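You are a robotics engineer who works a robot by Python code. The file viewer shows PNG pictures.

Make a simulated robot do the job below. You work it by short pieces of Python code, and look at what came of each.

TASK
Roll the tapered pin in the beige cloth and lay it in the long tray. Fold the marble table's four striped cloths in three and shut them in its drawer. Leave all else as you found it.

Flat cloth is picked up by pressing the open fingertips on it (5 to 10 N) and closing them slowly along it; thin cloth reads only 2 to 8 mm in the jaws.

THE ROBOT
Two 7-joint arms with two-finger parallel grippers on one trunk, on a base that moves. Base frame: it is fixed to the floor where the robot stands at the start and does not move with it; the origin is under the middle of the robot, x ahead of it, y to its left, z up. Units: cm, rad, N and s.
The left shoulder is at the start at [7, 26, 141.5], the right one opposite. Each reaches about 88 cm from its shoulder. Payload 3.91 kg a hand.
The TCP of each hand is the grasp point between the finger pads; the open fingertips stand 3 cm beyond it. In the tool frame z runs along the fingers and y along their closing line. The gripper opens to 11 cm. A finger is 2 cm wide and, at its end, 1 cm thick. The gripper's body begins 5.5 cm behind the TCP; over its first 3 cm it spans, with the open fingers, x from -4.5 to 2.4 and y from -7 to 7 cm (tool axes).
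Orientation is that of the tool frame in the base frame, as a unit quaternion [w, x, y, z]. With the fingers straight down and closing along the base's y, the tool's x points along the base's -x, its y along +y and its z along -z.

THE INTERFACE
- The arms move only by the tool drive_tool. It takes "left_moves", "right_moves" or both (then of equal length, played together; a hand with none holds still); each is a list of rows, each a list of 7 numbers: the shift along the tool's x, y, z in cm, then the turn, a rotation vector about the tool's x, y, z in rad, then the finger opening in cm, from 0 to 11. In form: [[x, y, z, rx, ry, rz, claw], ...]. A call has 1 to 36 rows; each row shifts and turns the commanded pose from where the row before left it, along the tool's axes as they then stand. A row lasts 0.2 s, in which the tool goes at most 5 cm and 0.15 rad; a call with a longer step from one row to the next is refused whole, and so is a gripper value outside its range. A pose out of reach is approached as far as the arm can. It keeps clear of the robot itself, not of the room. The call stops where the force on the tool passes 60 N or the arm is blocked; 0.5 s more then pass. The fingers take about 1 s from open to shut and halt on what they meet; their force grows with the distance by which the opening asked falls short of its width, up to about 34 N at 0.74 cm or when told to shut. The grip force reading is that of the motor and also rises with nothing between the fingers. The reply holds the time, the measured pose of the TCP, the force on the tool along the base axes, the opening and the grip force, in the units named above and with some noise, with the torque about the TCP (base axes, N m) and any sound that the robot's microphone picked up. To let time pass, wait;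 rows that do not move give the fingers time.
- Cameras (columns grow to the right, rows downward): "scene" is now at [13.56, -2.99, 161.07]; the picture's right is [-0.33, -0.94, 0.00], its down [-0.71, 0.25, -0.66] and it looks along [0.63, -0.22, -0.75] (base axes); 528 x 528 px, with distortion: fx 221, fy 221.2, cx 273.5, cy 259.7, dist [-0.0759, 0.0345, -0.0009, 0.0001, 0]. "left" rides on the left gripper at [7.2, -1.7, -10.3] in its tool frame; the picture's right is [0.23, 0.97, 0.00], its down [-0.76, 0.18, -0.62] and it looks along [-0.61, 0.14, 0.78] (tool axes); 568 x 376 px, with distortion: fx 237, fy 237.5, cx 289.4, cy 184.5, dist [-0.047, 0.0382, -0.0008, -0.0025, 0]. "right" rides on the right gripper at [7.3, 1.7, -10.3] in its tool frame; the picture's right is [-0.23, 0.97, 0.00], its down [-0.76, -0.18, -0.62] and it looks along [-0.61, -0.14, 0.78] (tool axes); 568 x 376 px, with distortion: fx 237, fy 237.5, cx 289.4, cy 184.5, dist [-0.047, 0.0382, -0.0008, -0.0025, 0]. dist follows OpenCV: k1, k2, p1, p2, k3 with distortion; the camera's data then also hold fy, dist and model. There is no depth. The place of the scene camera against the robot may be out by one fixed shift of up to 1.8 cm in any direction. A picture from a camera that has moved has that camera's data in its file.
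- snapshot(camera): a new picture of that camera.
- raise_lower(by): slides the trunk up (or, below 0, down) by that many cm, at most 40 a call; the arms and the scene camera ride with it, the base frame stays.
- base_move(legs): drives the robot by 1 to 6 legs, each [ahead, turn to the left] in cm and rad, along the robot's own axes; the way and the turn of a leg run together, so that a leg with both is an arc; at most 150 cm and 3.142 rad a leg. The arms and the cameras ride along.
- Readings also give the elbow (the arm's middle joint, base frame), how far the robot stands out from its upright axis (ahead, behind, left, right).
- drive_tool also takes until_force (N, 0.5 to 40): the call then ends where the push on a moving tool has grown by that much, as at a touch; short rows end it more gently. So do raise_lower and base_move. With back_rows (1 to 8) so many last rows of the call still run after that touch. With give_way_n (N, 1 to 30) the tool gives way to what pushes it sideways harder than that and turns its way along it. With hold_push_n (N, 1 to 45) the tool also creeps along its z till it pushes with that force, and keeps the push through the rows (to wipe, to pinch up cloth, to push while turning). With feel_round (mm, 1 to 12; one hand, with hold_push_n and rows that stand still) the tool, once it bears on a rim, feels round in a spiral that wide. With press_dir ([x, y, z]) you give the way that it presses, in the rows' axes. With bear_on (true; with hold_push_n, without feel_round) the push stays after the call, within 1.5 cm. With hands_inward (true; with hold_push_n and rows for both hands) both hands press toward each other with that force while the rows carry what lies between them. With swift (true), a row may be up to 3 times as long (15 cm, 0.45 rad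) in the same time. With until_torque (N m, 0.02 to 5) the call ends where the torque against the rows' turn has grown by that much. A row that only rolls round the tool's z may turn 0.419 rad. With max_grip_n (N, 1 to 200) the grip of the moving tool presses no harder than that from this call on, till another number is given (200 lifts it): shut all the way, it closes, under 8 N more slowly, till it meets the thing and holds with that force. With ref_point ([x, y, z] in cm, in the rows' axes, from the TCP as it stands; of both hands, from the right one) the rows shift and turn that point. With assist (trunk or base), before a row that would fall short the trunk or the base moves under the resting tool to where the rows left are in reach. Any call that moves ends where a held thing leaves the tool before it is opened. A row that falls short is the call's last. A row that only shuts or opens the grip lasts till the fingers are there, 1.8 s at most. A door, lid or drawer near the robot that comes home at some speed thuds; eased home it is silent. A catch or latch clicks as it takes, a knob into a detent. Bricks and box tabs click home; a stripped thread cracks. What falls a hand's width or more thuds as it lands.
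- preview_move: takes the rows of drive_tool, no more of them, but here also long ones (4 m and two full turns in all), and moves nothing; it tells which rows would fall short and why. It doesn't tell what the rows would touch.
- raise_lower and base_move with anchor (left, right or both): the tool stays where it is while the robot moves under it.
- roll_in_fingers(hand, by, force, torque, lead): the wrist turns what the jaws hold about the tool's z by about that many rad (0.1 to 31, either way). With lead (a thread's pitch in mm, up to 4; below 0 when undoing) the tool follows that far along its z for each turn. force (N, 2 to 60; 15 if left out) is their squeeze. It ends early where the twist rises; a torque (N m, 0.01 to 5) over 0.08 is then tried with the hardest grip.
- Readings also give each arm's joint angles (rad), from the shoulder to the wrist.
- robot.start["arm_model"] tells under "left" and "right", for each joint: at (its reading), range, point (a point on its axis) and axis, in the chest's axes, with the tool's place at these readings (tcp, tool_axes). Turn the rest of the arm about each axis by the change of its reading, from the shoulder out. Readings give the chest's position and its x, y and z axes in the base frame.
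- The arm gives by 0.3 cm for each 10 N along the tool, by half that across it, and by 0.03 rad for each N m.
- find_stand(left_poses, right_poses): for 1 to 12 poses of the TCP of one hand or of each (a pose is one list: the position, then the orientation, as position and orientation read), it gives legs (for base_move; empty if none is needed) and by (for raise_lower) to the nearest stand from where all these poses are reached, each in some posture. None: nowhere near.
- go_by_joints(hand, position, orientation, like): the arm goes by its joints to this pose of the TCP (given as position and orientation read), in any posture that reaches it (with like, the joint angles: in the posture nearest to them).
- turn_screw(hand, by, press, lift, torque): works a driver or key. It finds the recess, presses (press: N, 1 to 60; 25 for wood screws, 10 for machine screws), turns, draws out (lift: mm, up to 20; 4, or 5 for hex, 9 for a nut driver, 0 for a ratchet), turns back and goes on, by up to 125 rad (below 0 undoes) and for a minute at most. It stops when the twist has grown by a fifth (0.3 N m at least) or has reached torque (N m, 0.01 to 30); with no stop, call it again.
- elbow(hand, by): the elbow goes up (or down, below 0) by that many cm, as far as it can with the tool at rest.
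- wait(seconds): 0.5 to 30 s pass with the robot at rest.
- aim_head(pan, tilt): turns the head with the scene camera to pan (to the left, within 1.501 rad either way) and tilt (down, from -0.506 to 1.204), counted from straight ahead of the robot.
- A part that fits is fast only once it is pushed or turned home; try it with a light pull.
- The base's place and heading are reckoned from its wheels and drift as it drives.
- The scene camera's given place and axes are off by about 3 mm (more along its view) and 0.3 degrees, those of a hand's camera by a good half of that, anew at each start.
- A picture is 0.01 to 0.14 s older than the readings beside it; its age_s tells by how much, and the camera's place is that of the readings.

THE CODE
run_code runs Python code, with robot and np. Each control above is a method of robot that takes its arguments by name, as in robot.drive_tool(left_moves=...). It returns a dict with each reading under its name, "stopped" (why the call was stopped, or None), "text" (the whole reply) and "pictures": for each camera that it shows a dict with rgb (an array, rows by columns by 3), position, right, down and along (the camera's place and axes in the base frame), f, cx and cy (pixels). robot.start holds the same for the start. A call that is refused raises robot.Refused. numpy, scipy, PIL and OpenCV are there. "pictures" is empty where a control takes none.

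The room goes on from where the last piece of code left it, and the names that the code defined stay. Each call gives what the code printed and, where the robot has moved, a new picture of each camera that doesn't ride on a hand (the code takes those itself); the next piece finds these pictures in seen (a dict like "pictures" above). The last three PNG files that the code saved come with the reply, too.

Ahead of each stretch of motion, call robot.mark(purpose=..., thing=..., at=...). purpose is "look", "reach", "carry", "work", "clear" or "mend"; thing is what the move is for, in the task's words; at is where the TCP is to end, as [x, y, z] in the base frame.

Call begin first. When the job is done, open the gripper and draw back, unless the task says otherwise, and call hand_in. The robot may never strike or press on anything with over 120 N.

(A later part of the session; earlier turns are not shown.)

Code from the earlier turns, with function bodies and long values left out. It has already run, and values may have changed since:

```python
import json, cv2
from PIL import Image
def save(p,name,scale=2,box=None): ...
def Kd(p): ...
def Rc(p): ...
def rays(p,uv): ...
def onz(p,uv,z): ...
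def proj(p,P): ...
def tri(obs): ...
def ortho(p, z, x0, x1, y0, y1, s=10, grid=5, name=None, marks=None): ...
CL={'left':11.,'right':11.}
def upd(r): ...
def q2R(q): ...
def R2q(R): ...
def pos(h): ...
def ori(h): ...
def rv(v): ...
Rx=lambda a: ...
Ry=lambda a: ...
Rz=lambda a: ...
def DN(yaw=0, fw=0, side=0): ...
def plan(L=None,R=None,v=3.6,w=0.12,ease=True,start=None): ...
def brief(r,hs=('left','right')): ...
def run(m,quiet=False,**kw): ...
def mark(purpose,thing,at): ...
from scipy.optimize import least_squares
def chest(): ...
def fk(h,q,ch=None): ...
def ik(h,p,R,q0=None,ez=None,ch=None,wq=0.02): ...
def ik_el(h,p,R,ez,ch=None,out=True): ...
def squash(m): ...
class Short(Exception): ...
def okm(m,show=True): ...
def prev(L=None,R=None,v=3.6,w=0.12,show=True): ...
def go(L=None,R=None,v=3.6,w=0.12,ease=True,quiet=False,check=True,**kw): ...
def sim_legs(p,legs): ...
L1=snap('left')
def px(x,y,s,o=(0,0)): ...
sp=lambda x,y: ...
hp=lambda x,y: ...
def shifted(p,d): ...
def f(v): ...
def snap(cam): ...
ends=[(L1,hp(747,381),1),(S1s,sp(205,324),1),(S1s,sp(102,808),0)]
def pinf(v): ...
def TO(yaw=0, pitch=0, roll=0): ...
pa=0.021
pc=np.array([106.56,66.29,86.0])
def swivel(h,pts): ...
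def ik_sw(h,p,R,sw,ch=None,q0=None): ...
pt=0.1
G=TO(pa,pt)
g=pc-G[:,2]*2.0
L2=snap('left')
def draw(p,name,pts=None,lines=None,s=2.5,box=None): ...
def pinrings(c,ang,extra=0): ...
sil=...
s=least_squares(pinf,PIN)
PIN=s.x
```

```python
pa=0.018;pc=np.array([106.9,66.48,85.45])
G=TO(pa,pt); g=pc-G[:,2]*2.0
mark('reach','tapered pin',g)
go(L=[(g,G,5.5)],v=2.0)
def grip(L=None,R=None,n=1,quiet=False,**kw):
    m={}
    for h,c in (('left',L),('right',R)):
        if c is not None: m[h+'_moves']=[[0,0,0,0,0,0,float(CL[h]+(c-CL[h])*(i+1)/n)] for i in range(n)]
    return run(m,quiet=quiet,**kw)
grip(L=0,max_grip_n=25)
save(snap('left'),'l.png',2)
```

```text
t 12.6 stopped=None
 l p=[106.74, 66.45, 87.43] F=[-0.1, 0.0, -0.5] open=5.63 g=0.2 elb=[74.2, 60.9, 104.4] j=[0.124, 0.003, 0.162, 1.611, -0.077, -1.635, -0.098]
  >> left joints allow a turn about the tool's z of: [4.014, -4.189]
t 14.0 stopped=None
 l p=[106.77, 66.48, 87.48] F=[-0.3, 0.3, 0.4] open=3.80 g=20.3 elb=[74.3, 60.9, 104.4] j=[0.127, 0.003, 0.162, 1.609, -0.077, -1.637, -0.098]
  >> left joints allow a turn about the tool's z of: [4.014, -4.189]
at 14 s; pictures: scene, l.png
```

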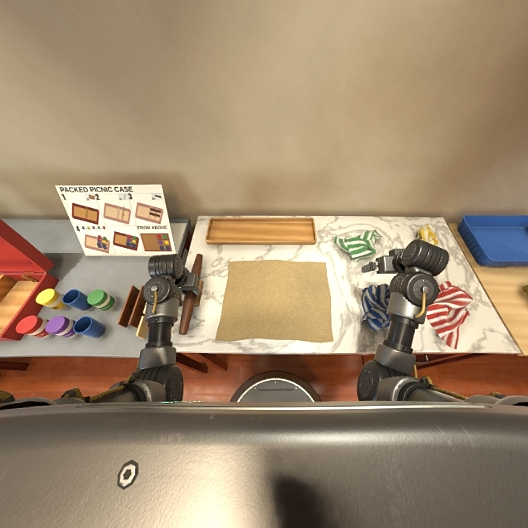

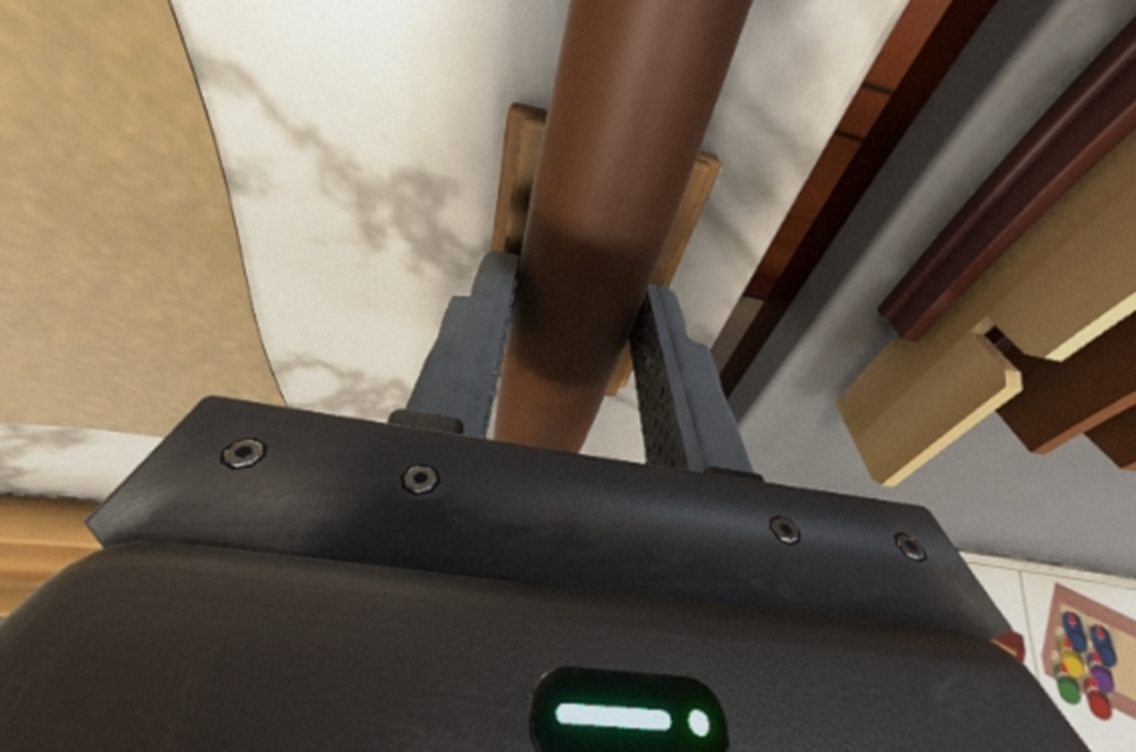

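```python
fw=0.12
P_=Ry(-fw)@TO(0.015-np.pi/2,pt); pl=np.array([102.4,35.2,85.3])-P_[:,2]*2.0
mark('carry','tapered pin',pl-[0,0,0.8])
go(L=[(g+[0,-0.3,3.5],TO(pa,pt+0.05),0),(pl+[0,6,3.5],Ry(-fw)@TO(-1.35,pt),0),(pl,P_,0)],v=3.0)
r=go(L=[(pl-[0,0,1.6],P_,0)],v=0.2,ease=False,until_force=2.0)
print(r['left_ft_torque'])
save(snap('left'),'l.png',2)
```

```text
t 17.8 stopped=None
 l p=[102.03, 35.32, 87.33] F=[-0.2, 0.1, -1.9] open=3.83 g=21.0 elb=[75.0, 54.5, 104.9] j=[0.148, -0.113, -0.499, 1.525, -0.538, -1.559, -0.55]
  >> left joints allow a turn about the tool's z of: [4.712, -2.269]
t 19.5 stopped=stopped in row 6 (left hand): the force on the tool changed by as much as was asked; the commanded pose now lies on the row's line, as far along as the tool got
 l p=[102.2, 35.39, 86.76] F=[0.1, 0.0, -1.8] open=3.83 g=20.3 elb=[75.2, 54.8, 105.0] j=[0.157, -0.106, -0.51, 1.503, -0.531, -1.538, -0.545]
  >> left joints allow a turn about the tool's z of: [4.712, -2.094] | stopped in row 6 (left hand): the force on the tool changed by as much as was asked; the commanded pose now lies on the row's line, as far along as the tool got
[0.02, 0.01, 0.0]
at 19 s; pictures: scene, l.png
```

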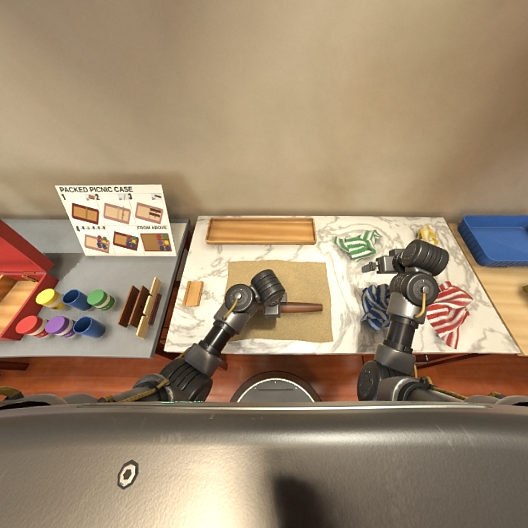

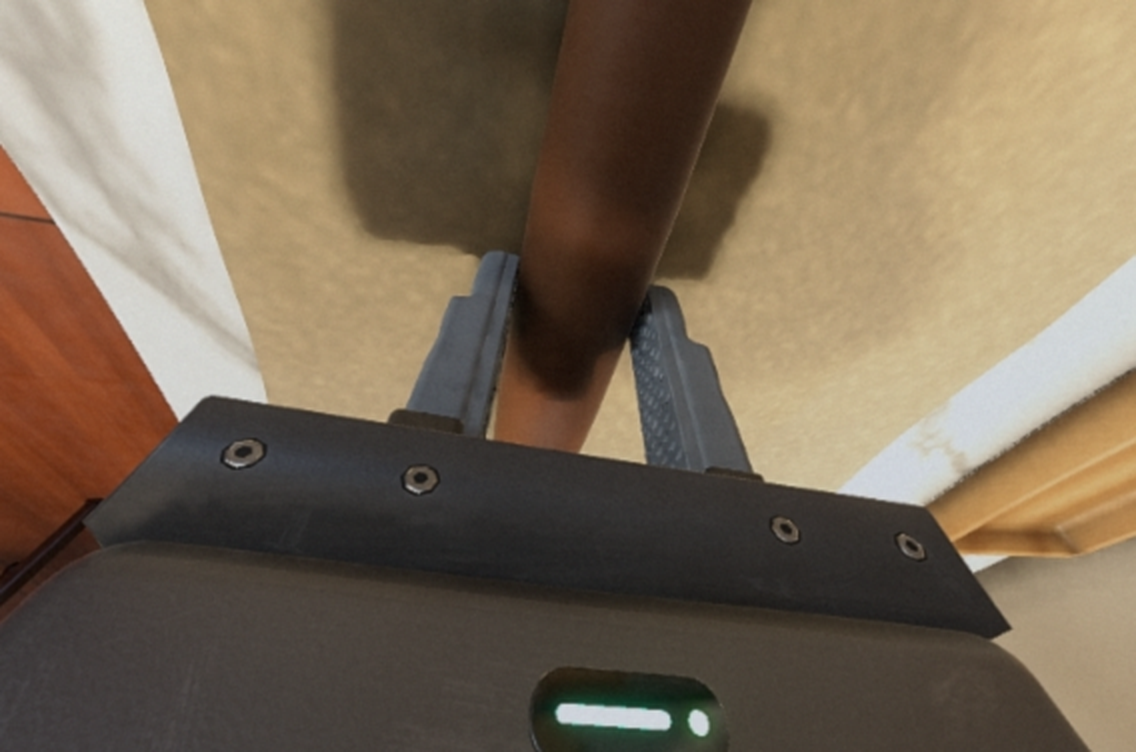

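```python
p=pos('left')
mark('clear','tapered pin',p+[0,1,5])
go(L=[(p-[0,0,0.08],None,4.2),(None,None,4.8)],v=0.1,quiet=True)
def tcp(tip,R): return np.array(tip,float)-R[:,2]*3.0
HL=DN(0.02,0.12);HR=DN(0.02,0.12)
cl=np.array([90.75,52.3,82.7]);cr=np.array([91.6,18.1,82.7])
LL=[(p+[-0.3,0.6,4.5],ori('left'),4.8),(tcp(cl+[1,-3,5.5],DN(-0.4,0.2)),DN(-0.4,0.2),3.2),(tcp(cl+[0,0,3],HL),HL,3.2)]
RR=[(pos('right')+[-2,3,0],DN(0.03,0.4),10),(tcp(cr+[3,-2,7.5],DN(0,0.25)),DN(0.02,0.25),4),(tcp(cr+[0,0,3],HR),HR,3.2)]
mark('reach','beige cloth, near corners',LL[-1][0])
go(L=LL,R=RR,v=3.0,max_grip_n=200)
L3=snap('left');R3=snap('right');S3=snap('scene')
def both(a,b,name,s=1.6):
    im=np.hstack([a['rgb'],b['rgb']]);Image.fromarray(im).resize((int(im.shape[1]*s),int(im.shape[0]*s)),Image.LANCZOS).save(name)
save(L3,'l.png',2.5);save(R3,'r.png',2.5);save(S3,'s.png',6,(165,200,400,365))
```

```text
t 25.4 stopped=None
 l p=[90.35, 52.36, 88.73] F=[-0.1, -0.2, 0.0] open=3.31 g=0.1 elb=[60.7, 66.7, 104.6] j=[-0.225, 0.222, -0.515, 2.068, 0.175, -1.658, 0.37]
 r p=[91.18, 18.14, 88.73] F=[0.0, -0.1, -0.1] open=3.19 g=0.0 elb=[61.7, 3.4, 104.4] j=[-0.253, 0.15, -0.394, 2.065, -0.173, -1.665, 0.607]
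  >> left joints allow a turn about the tool's z of: [3.84, -2.967] | right joints allow a turn about the tool's z of: [2.793, -3.491]
at 25 s; pictures: scene, l.png, r.png, s.png
```

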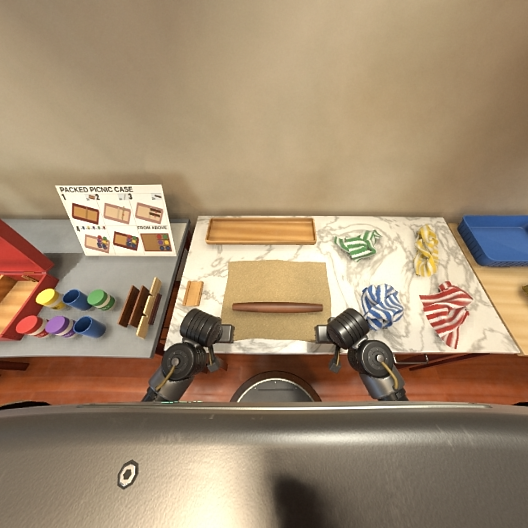

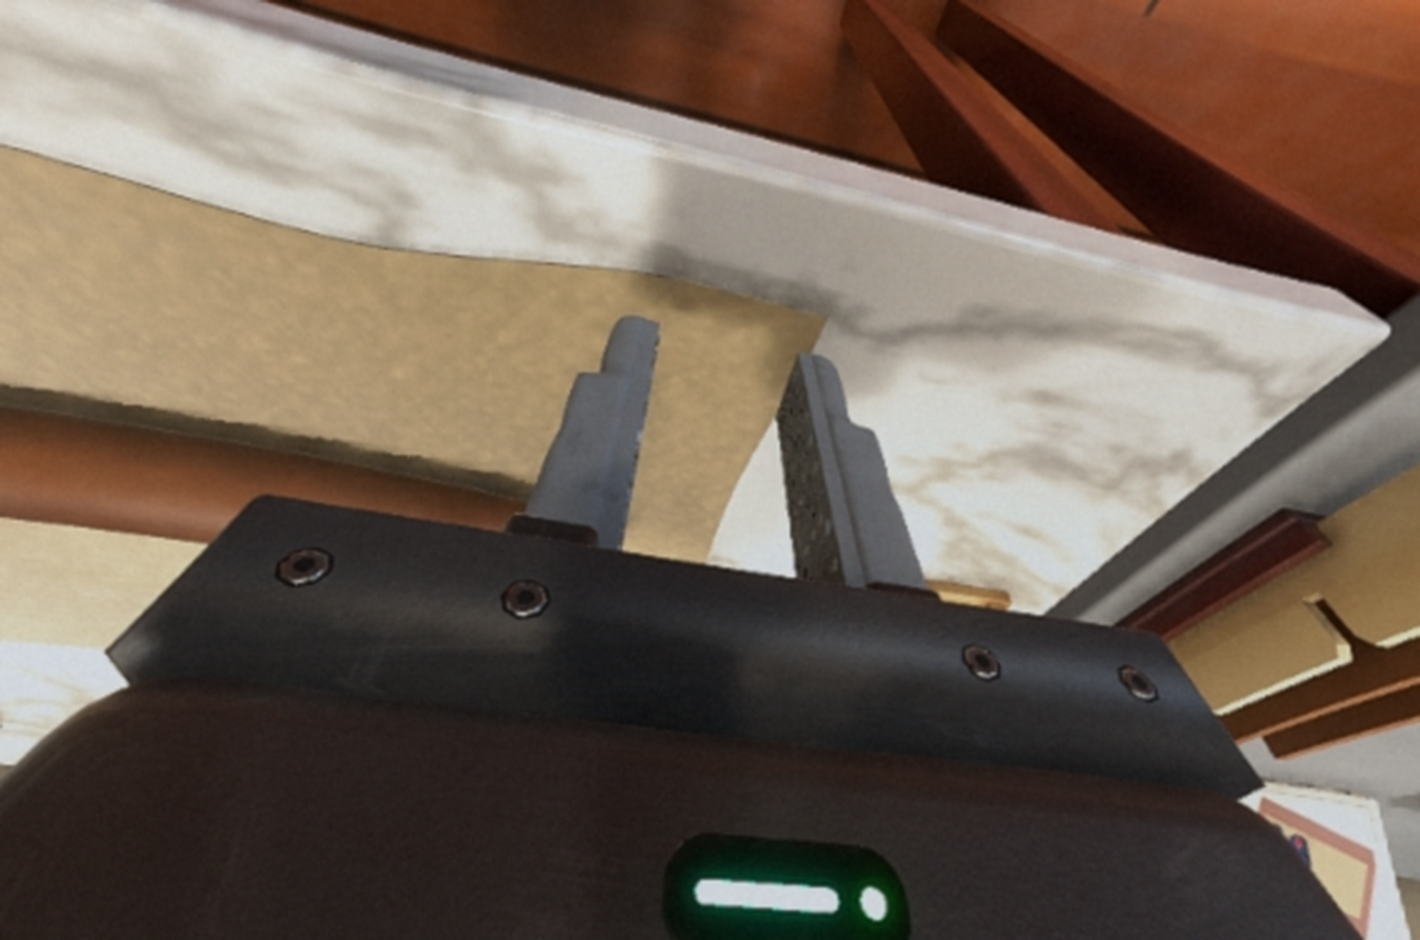

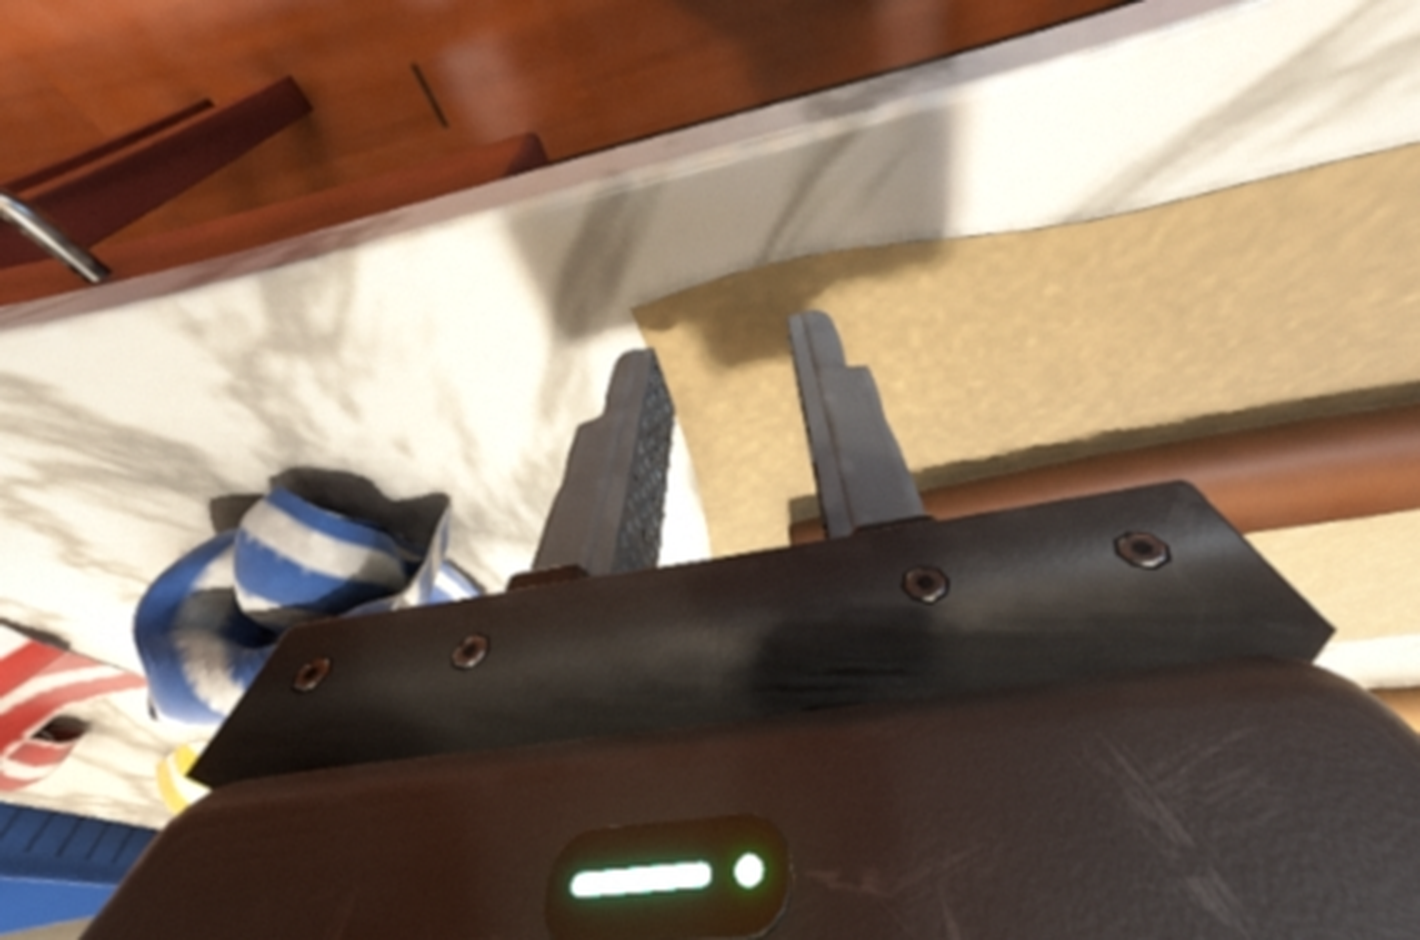

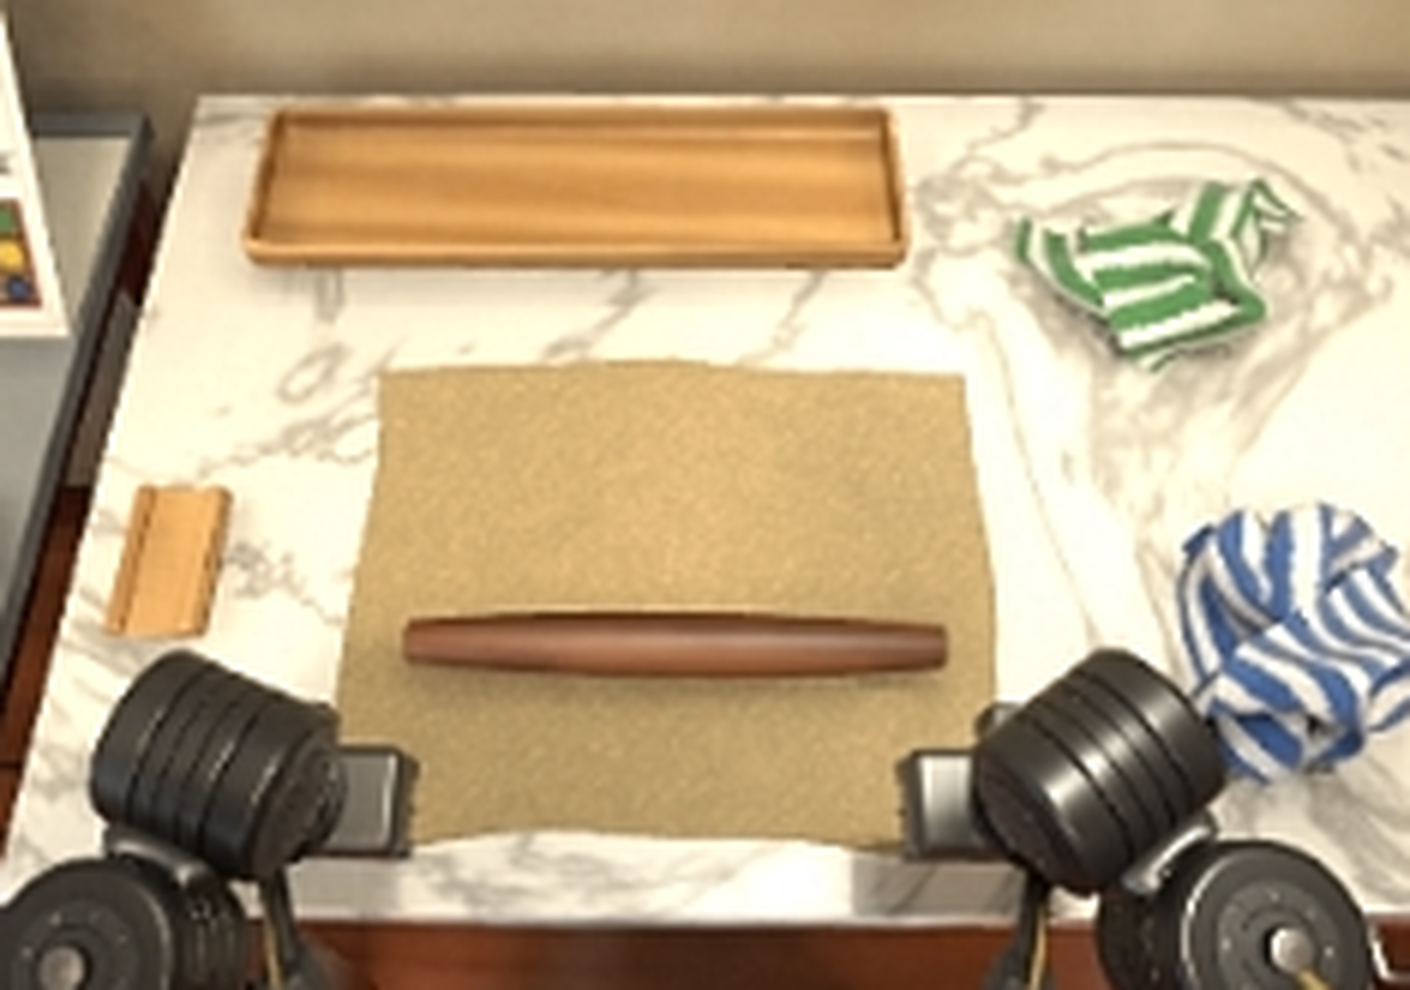

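```python
for z in (82.5,82.7):
    print(onz(L3,[hp(827,317),hp(730,293),hp(630,270),hp(500,260),hp(380,248),hp(200,200),hp(5,146),hp(775,420)],z)[:,:2].tolist().__repr__()[:0],onz(L3,[hp(827,317),hp(730,293),hp(630,270),hp(500,260),hp(380,248),hp(200,200),hp(5,146),hp(775,420)],z)[:,:2].T)
    print(onz(R3,[hp(632,310),hp(720,277),hp(810,255),hp(950,238),hp(1120,214),hp(1410,145),hp(680,430)],z)[:,:2].T)
print('pin',onz(S3,[sp(403,641),sp(947,647)],84.6))
```

```text
[[90.69 90.69 90.73 91.37 91.88 91.73 91.65 95.06]
 [55.42 52.39 49.44 45.79 42.47 38.01 34.11 55.15]]
[[91.44 90.98 90.87 91.21 91.53 91.46 96.44]
 [15.57 18.35 20.96 24.84 29.42 35.89 15.7 ]]
 [[90.58 90.58 90.62 91.25 91.75 91.61 91.53 94.89]
 [55.35 52.37 49.46 45.85 42.57 38.16 34.32 55.1 ]]
[[91.32 90.87 90.77 91.1  91.42 91.35 96.26]
 [15.62 18.37 20.94 24.78 29.3  35.69 15.75]]
pin [[101.91  50.66  84.6 ]
 [102.55  18.23  84.6 ]]
at 25 s; pictures: none, as the robot has not moved
```

```python
ZT=82.55
V=DN(0.02,0.02)
cl=np.array([91.1,52.45,ZT]);cr=np.array([91.6,18.55,ZT])
mark('reach','beige cloth, near corners',tcp(cl,V))
go(L=[(tcp(cl+[0,0,.5],V),V,3.2)],R=[(tcp(cr+[0,0,.5],V),V,3.2)],v=1.5,quiet=True)
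def pinch(shift,push=7,n=6,pre=4,press_dir=None,quiet=False):
    # shift: {hand: base-frame shift made while the fingers close}
    m={}
    for h,d in shift.items():
        c=CL[h];dt=ori(h).T@np.array(d,float)/n
        m[h+'_moves']=[[0,0,0,0,0,0,float(c)]]*pre+[[float(dt[0]),float(dt[1]),float(dt[2]),0,0,0,float(c*(1-(i+1)/n))] for i in range(n)]+[[0,0,0,0,0,0,0.]]*2
    kw={} if press_dir is None else {'press_dir':[float(a) for a in press_dir]}
    return run(m,hold_push_n=push,quiet=quiet,**kw)
mark('work','beige cloth, pinch the near edge',tcp(cl-[0,1.4,0],V))
r=pinch({'left':[0,-1.4,0],'right':[0,1.4,0]})
L4=snap('left');R4=snap('right');save(L4,'l.png',2.5);save(R4,'r.png',2.5)
```

```text
t 29.3 stopped=None
 l p=[91.16, 51.09, 85.14] F=[0.2, 0.7, 6.0] open=0.20 g=34.5 elb=[62.2, 63.0, 104.0] j=[-0.187, 0.119, -0.457, 1.895, 0.183, -1.658, 0.274]
 r p=[91.63, 19.87, 85.14] F=[-0.1, -1.5, 6.1] open=0.23 g=34.4 elb=[63.4, 6.3, 103.9] j=[-0.204, 0.073, -0.375, 1.894, -0.157, -1.66, 0.543]
  >> left joints allow a turn about the tool's z of: [3.84, -3.316] | right joints allow a turn about the tool's z of: [3.316, -3.142]
at 29 s; pictures: scene, l.png, r.png
```

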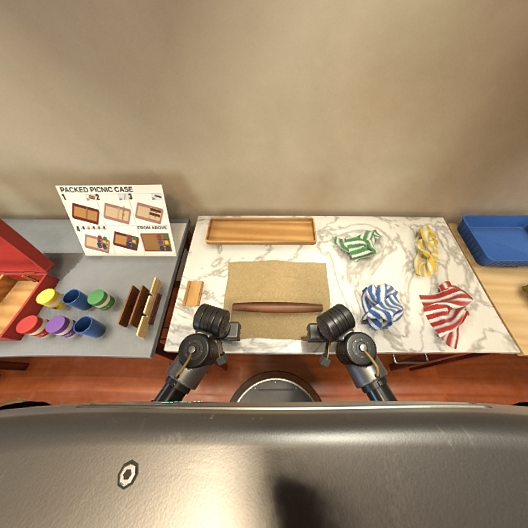

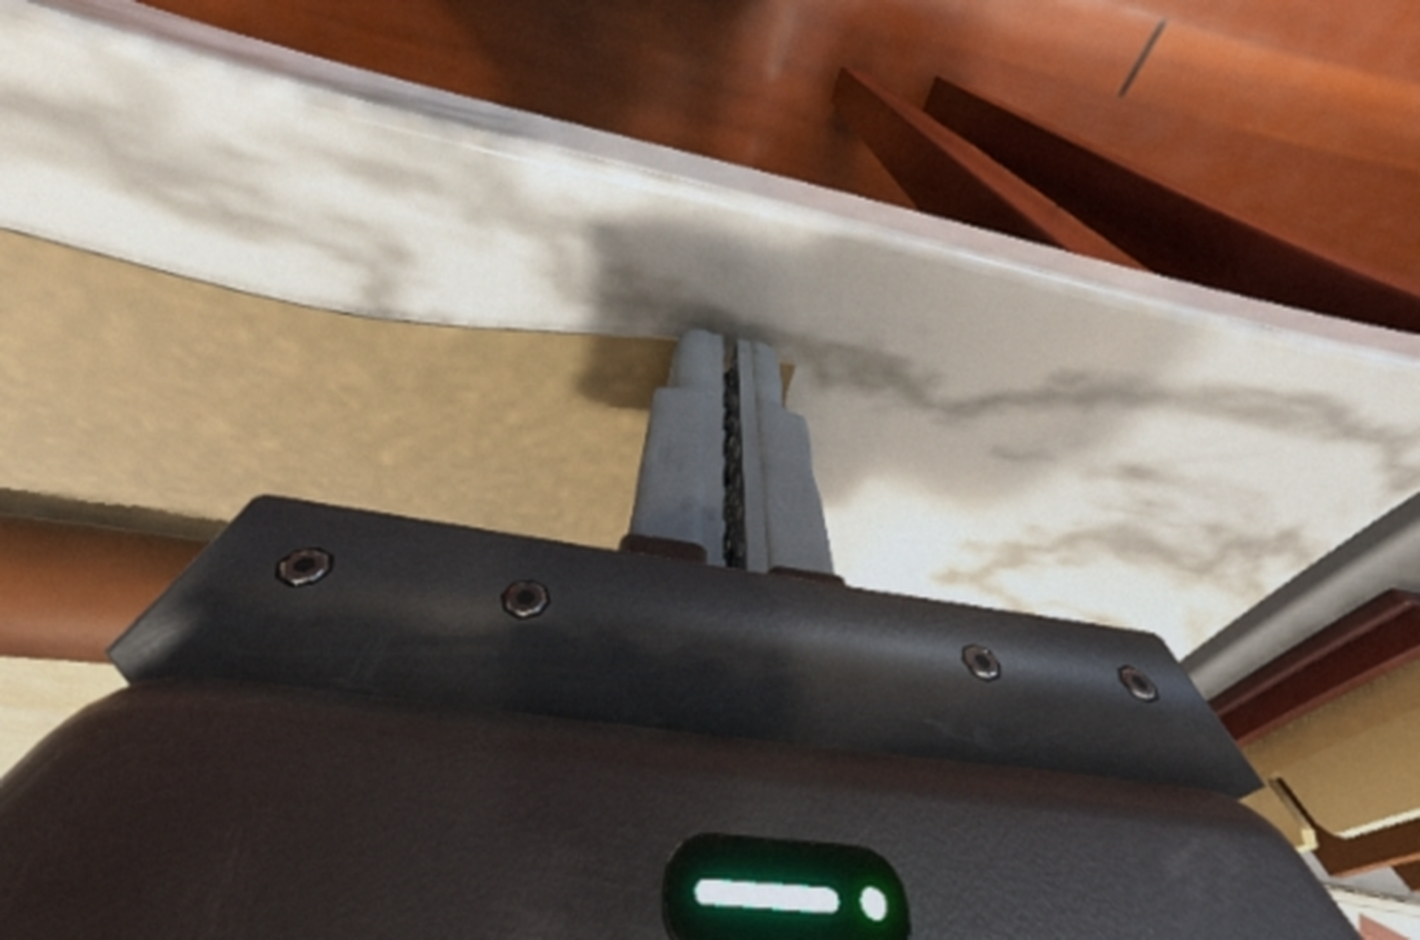

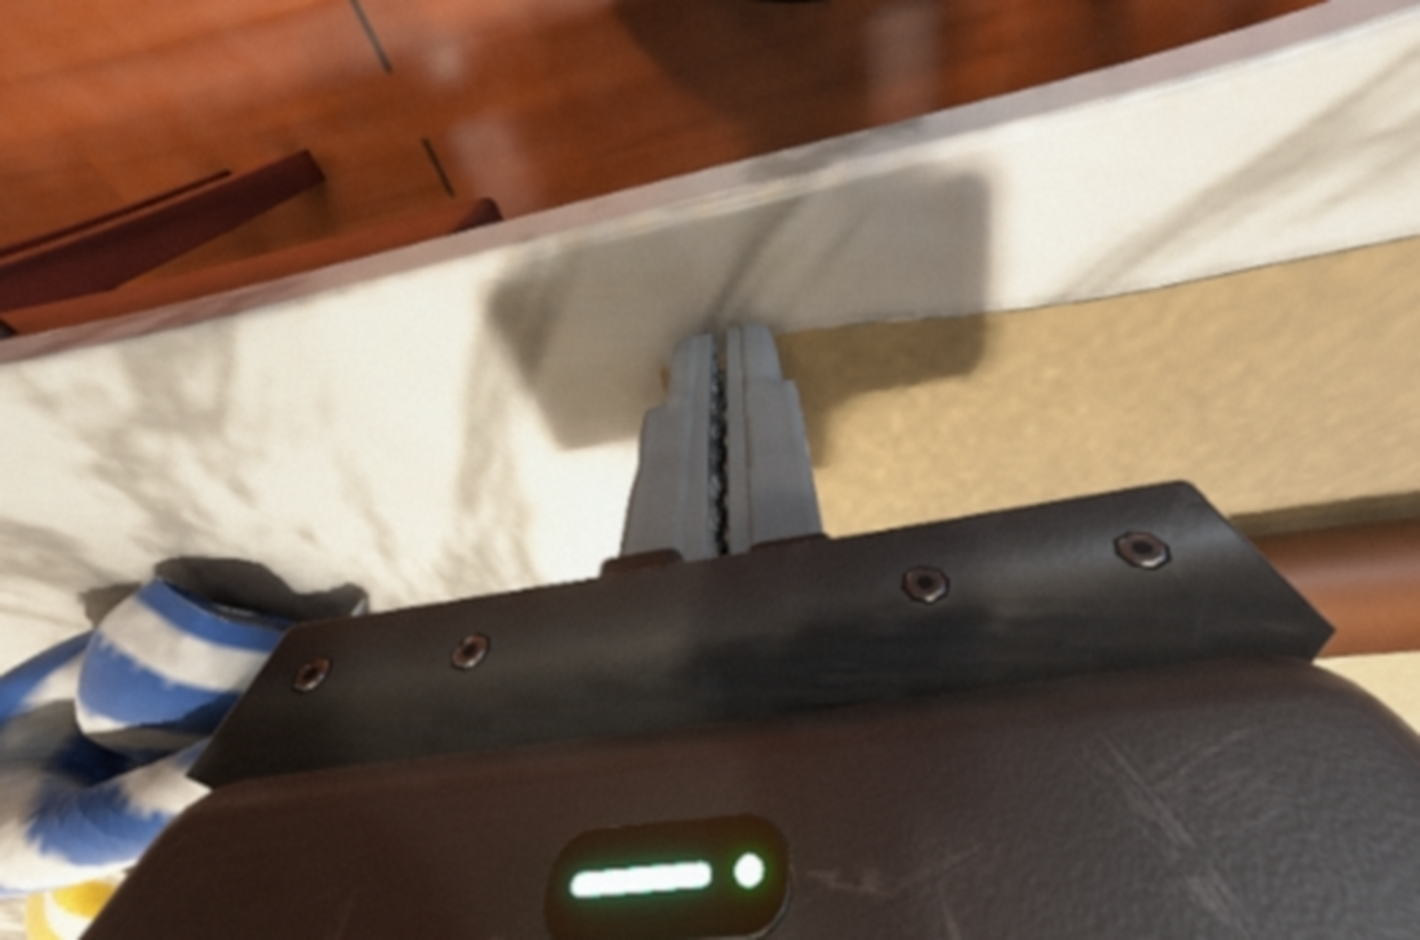

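```python
ZT=82.3
cL,cR=102.05,102.6;yL,yR=51.1,19.87
def arcpt(dx,dz,fw):
    R=DN(0.02,fw)
    return [(tcp([c+dx,y,ZT+dz],R),R,0) for c,y in ((cL,yL),(cR,yR))]
A=[arcpt(-10.2,2.8,0.08),arcpt(-7.7,6.0,0.18),arcpt(-3,8.0,0.25)]
mark('work','beige cloth, flap over the pin',A[-1][0][0])
go(L=[a[0] for a in A],R=[a[1] for a in A],v=1.8)
L4=snap('left');R4=snap('right');save(L4,'l.png',2.5);save(R4,'r.png',2.5);save(snap('scene'),'s.png',6,(165,200,400,365))
```

```text
t 31.5 stopped=None
 l p=[98.33, 51.1, 93.0] F=[-0.1, -0.4, -0.2] open=0.20 g=34.3 elb=[67.5, 66.0, 104.1] j=[-0.04, 0.201, -0.543, 2.046, 0.162, -1.695, 0.407]
 r p=[98.87, 19.9, 92.96] F=[-0.1, 0.0, -0.4] open=0.20 g=33.6 elb=[68.6, 4.2, 103.8] j=[-0.068, 0.136, -0.44, 2.044, -0.161, -1.709, 0.632]
  >> left joints allow a turn about the tool's z of: [3.84, -2.967] | right joints allow a turn about the tool's z of: [2.618, -3.491]
at 32 s; pictures: scene, l.png, r.png, s.png
```

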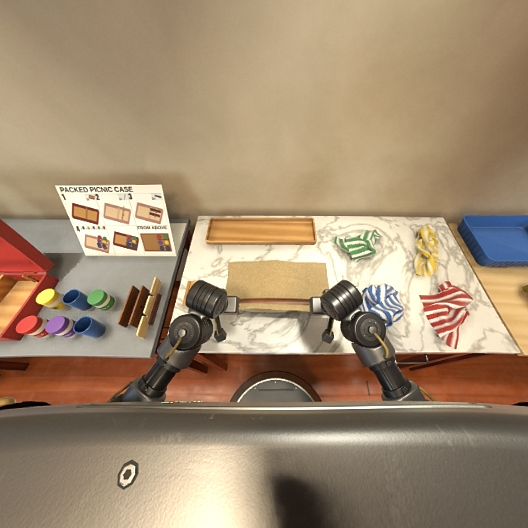

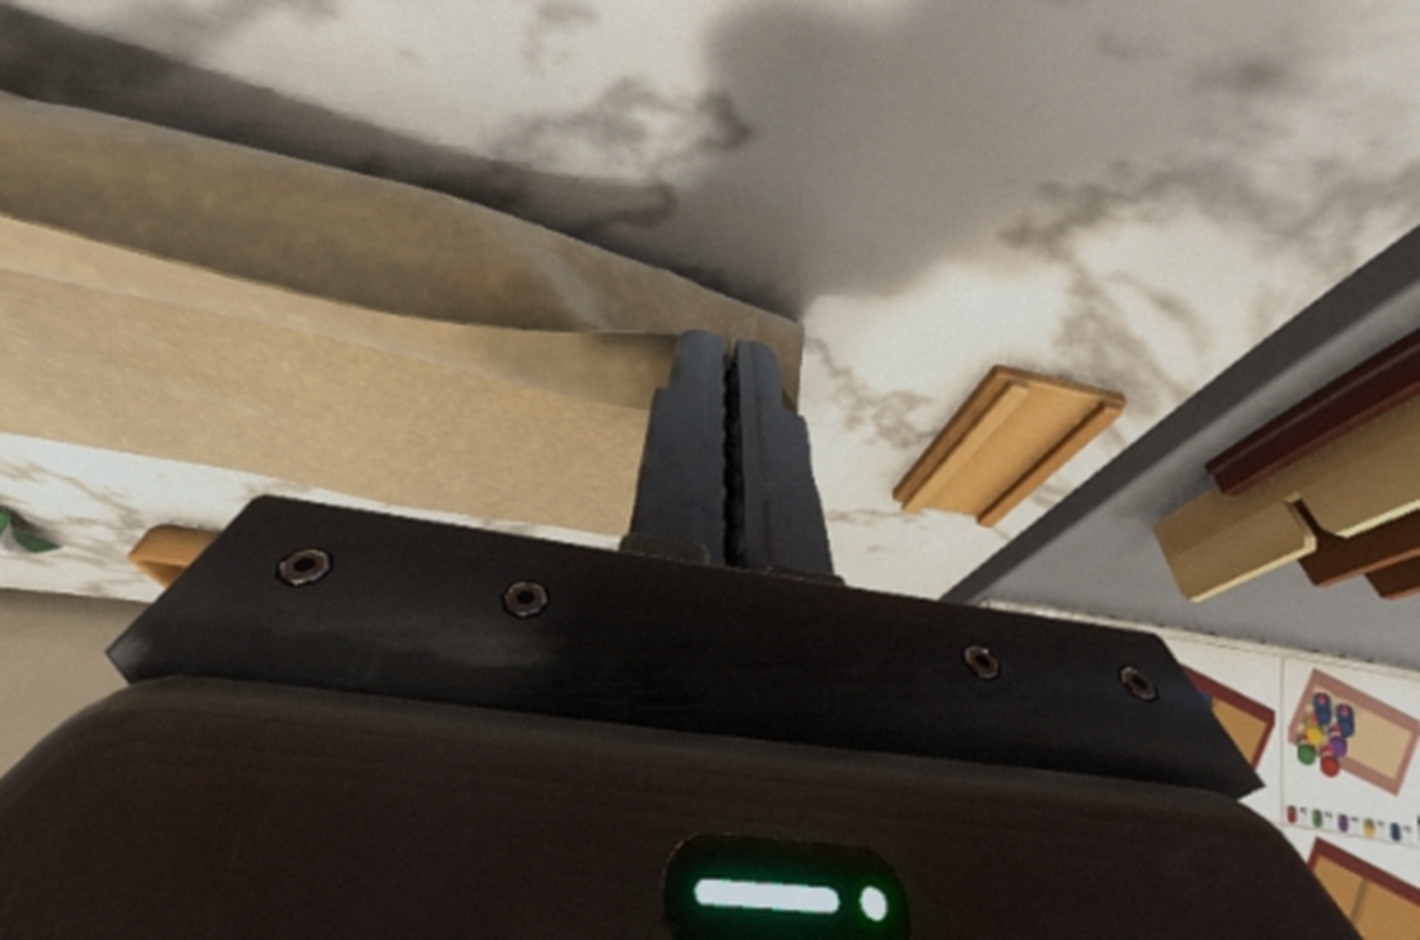

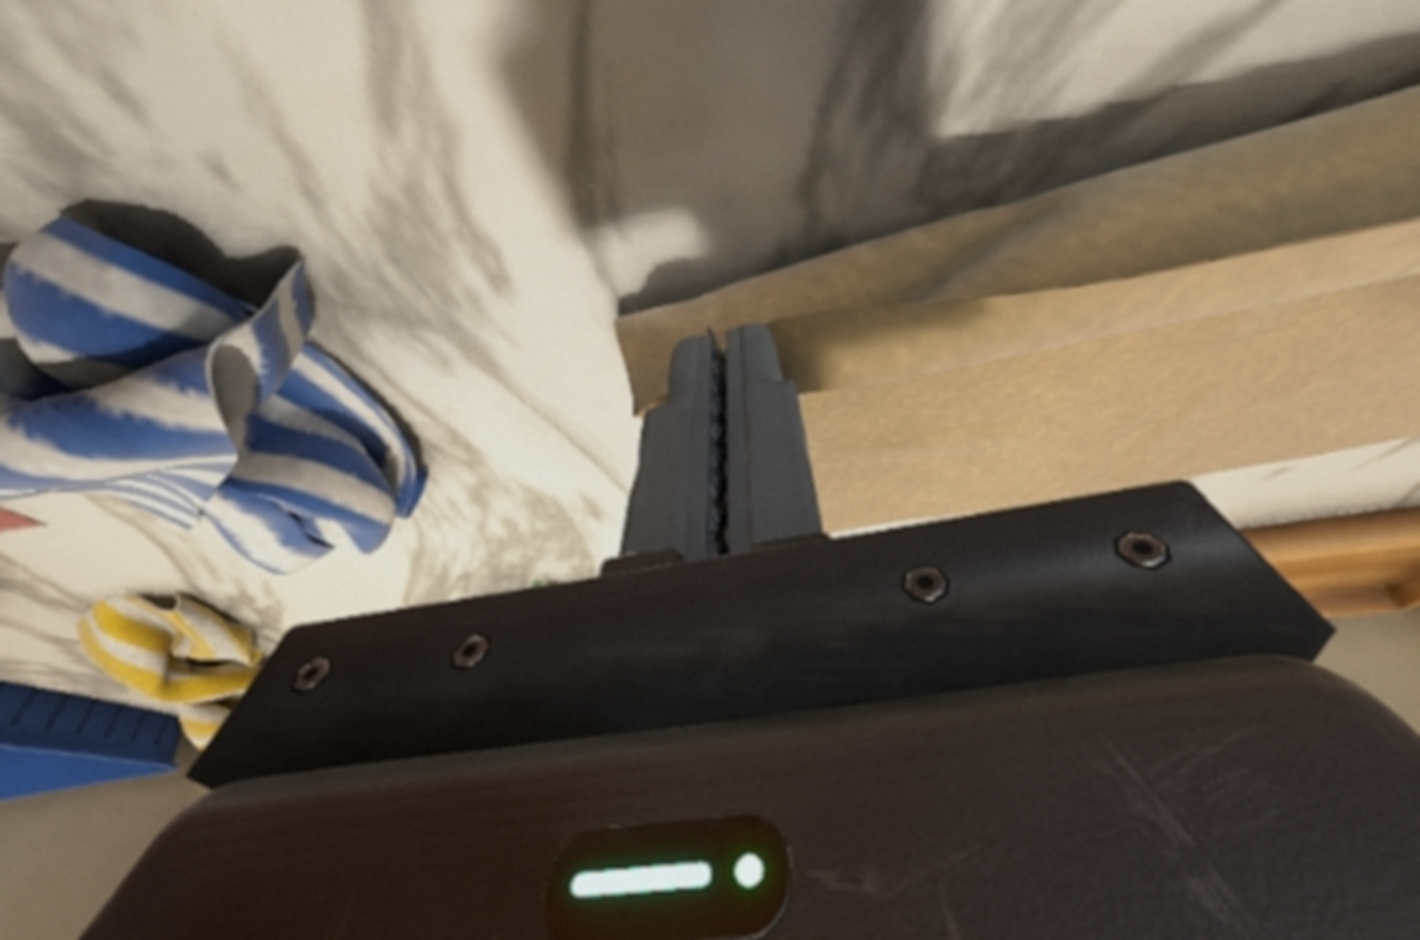

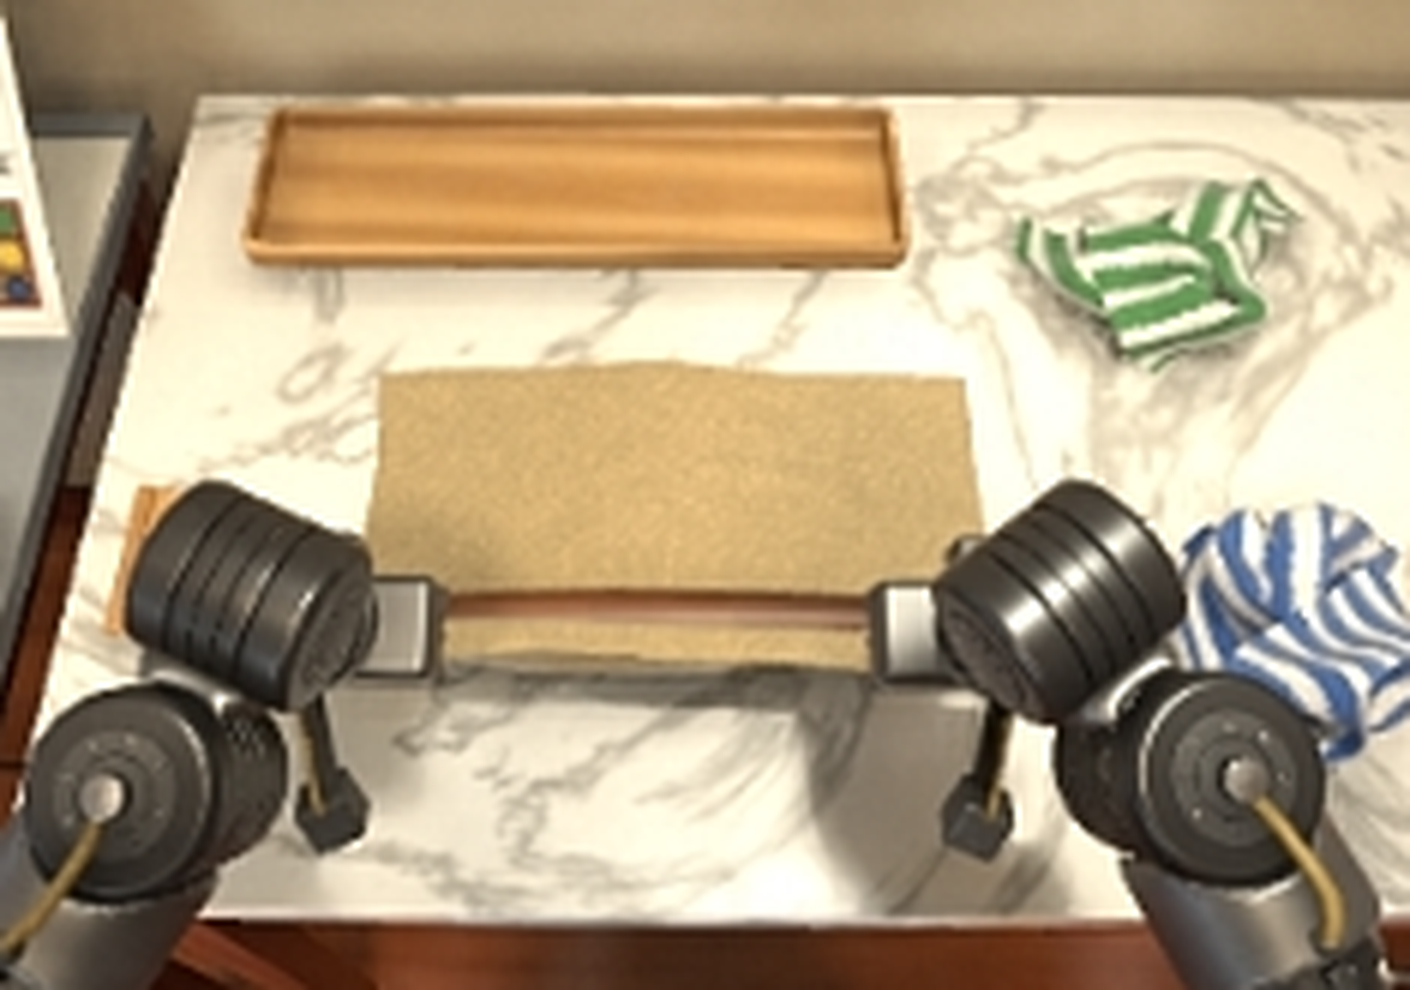

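```python
cL,cR=103.6,104.1
A=[arcpt(-0.7,7.8,0.25),arcpt(2.4,5.2,0.17),arcpt(3.1,2.8,0.08),arcpt(3.0,1.0,0.02)]
mark('work','beige cloth, flap over the pin',A[-1][0][0])
go(L=[a[0] for a in A],R=[a[1] for a in A],v=1.3)
L4=snap('left');R4=snap('right');save(L4,'l.png',2.5);save(R4,'r.png',2.5);save(snap('scene'),'s.png',6,(165,200,400,365))
```

```text
t 34.7 stopped=None
 l p=[106.49, 51.08, 86.24] F=[0.3, 0.1, 0.4] open=0.20 g=34.1 elb=[75.9, 58.2, 104.8] j=[0.168, -0.033, -0.293, 1.515, 0.133, -1.667, 0.148]
 r p=[107.05, 19.9, 86.32] F=[0.3, 0.0, 0.6] open=0.20 g=34.2 elb=[77.0, 10.6, 104.69] j=[0.157, -0.04, -0.236, 1.529, -0.155, -1.67, 0.405]
  >> left joints allow a turn about the tool's z of: [4.363, -3.84] | right joints allow a turn about the tool's z of: [3.84, -4.363]
at 35 s; pictures: scene, l.png, r.png, s.png
```

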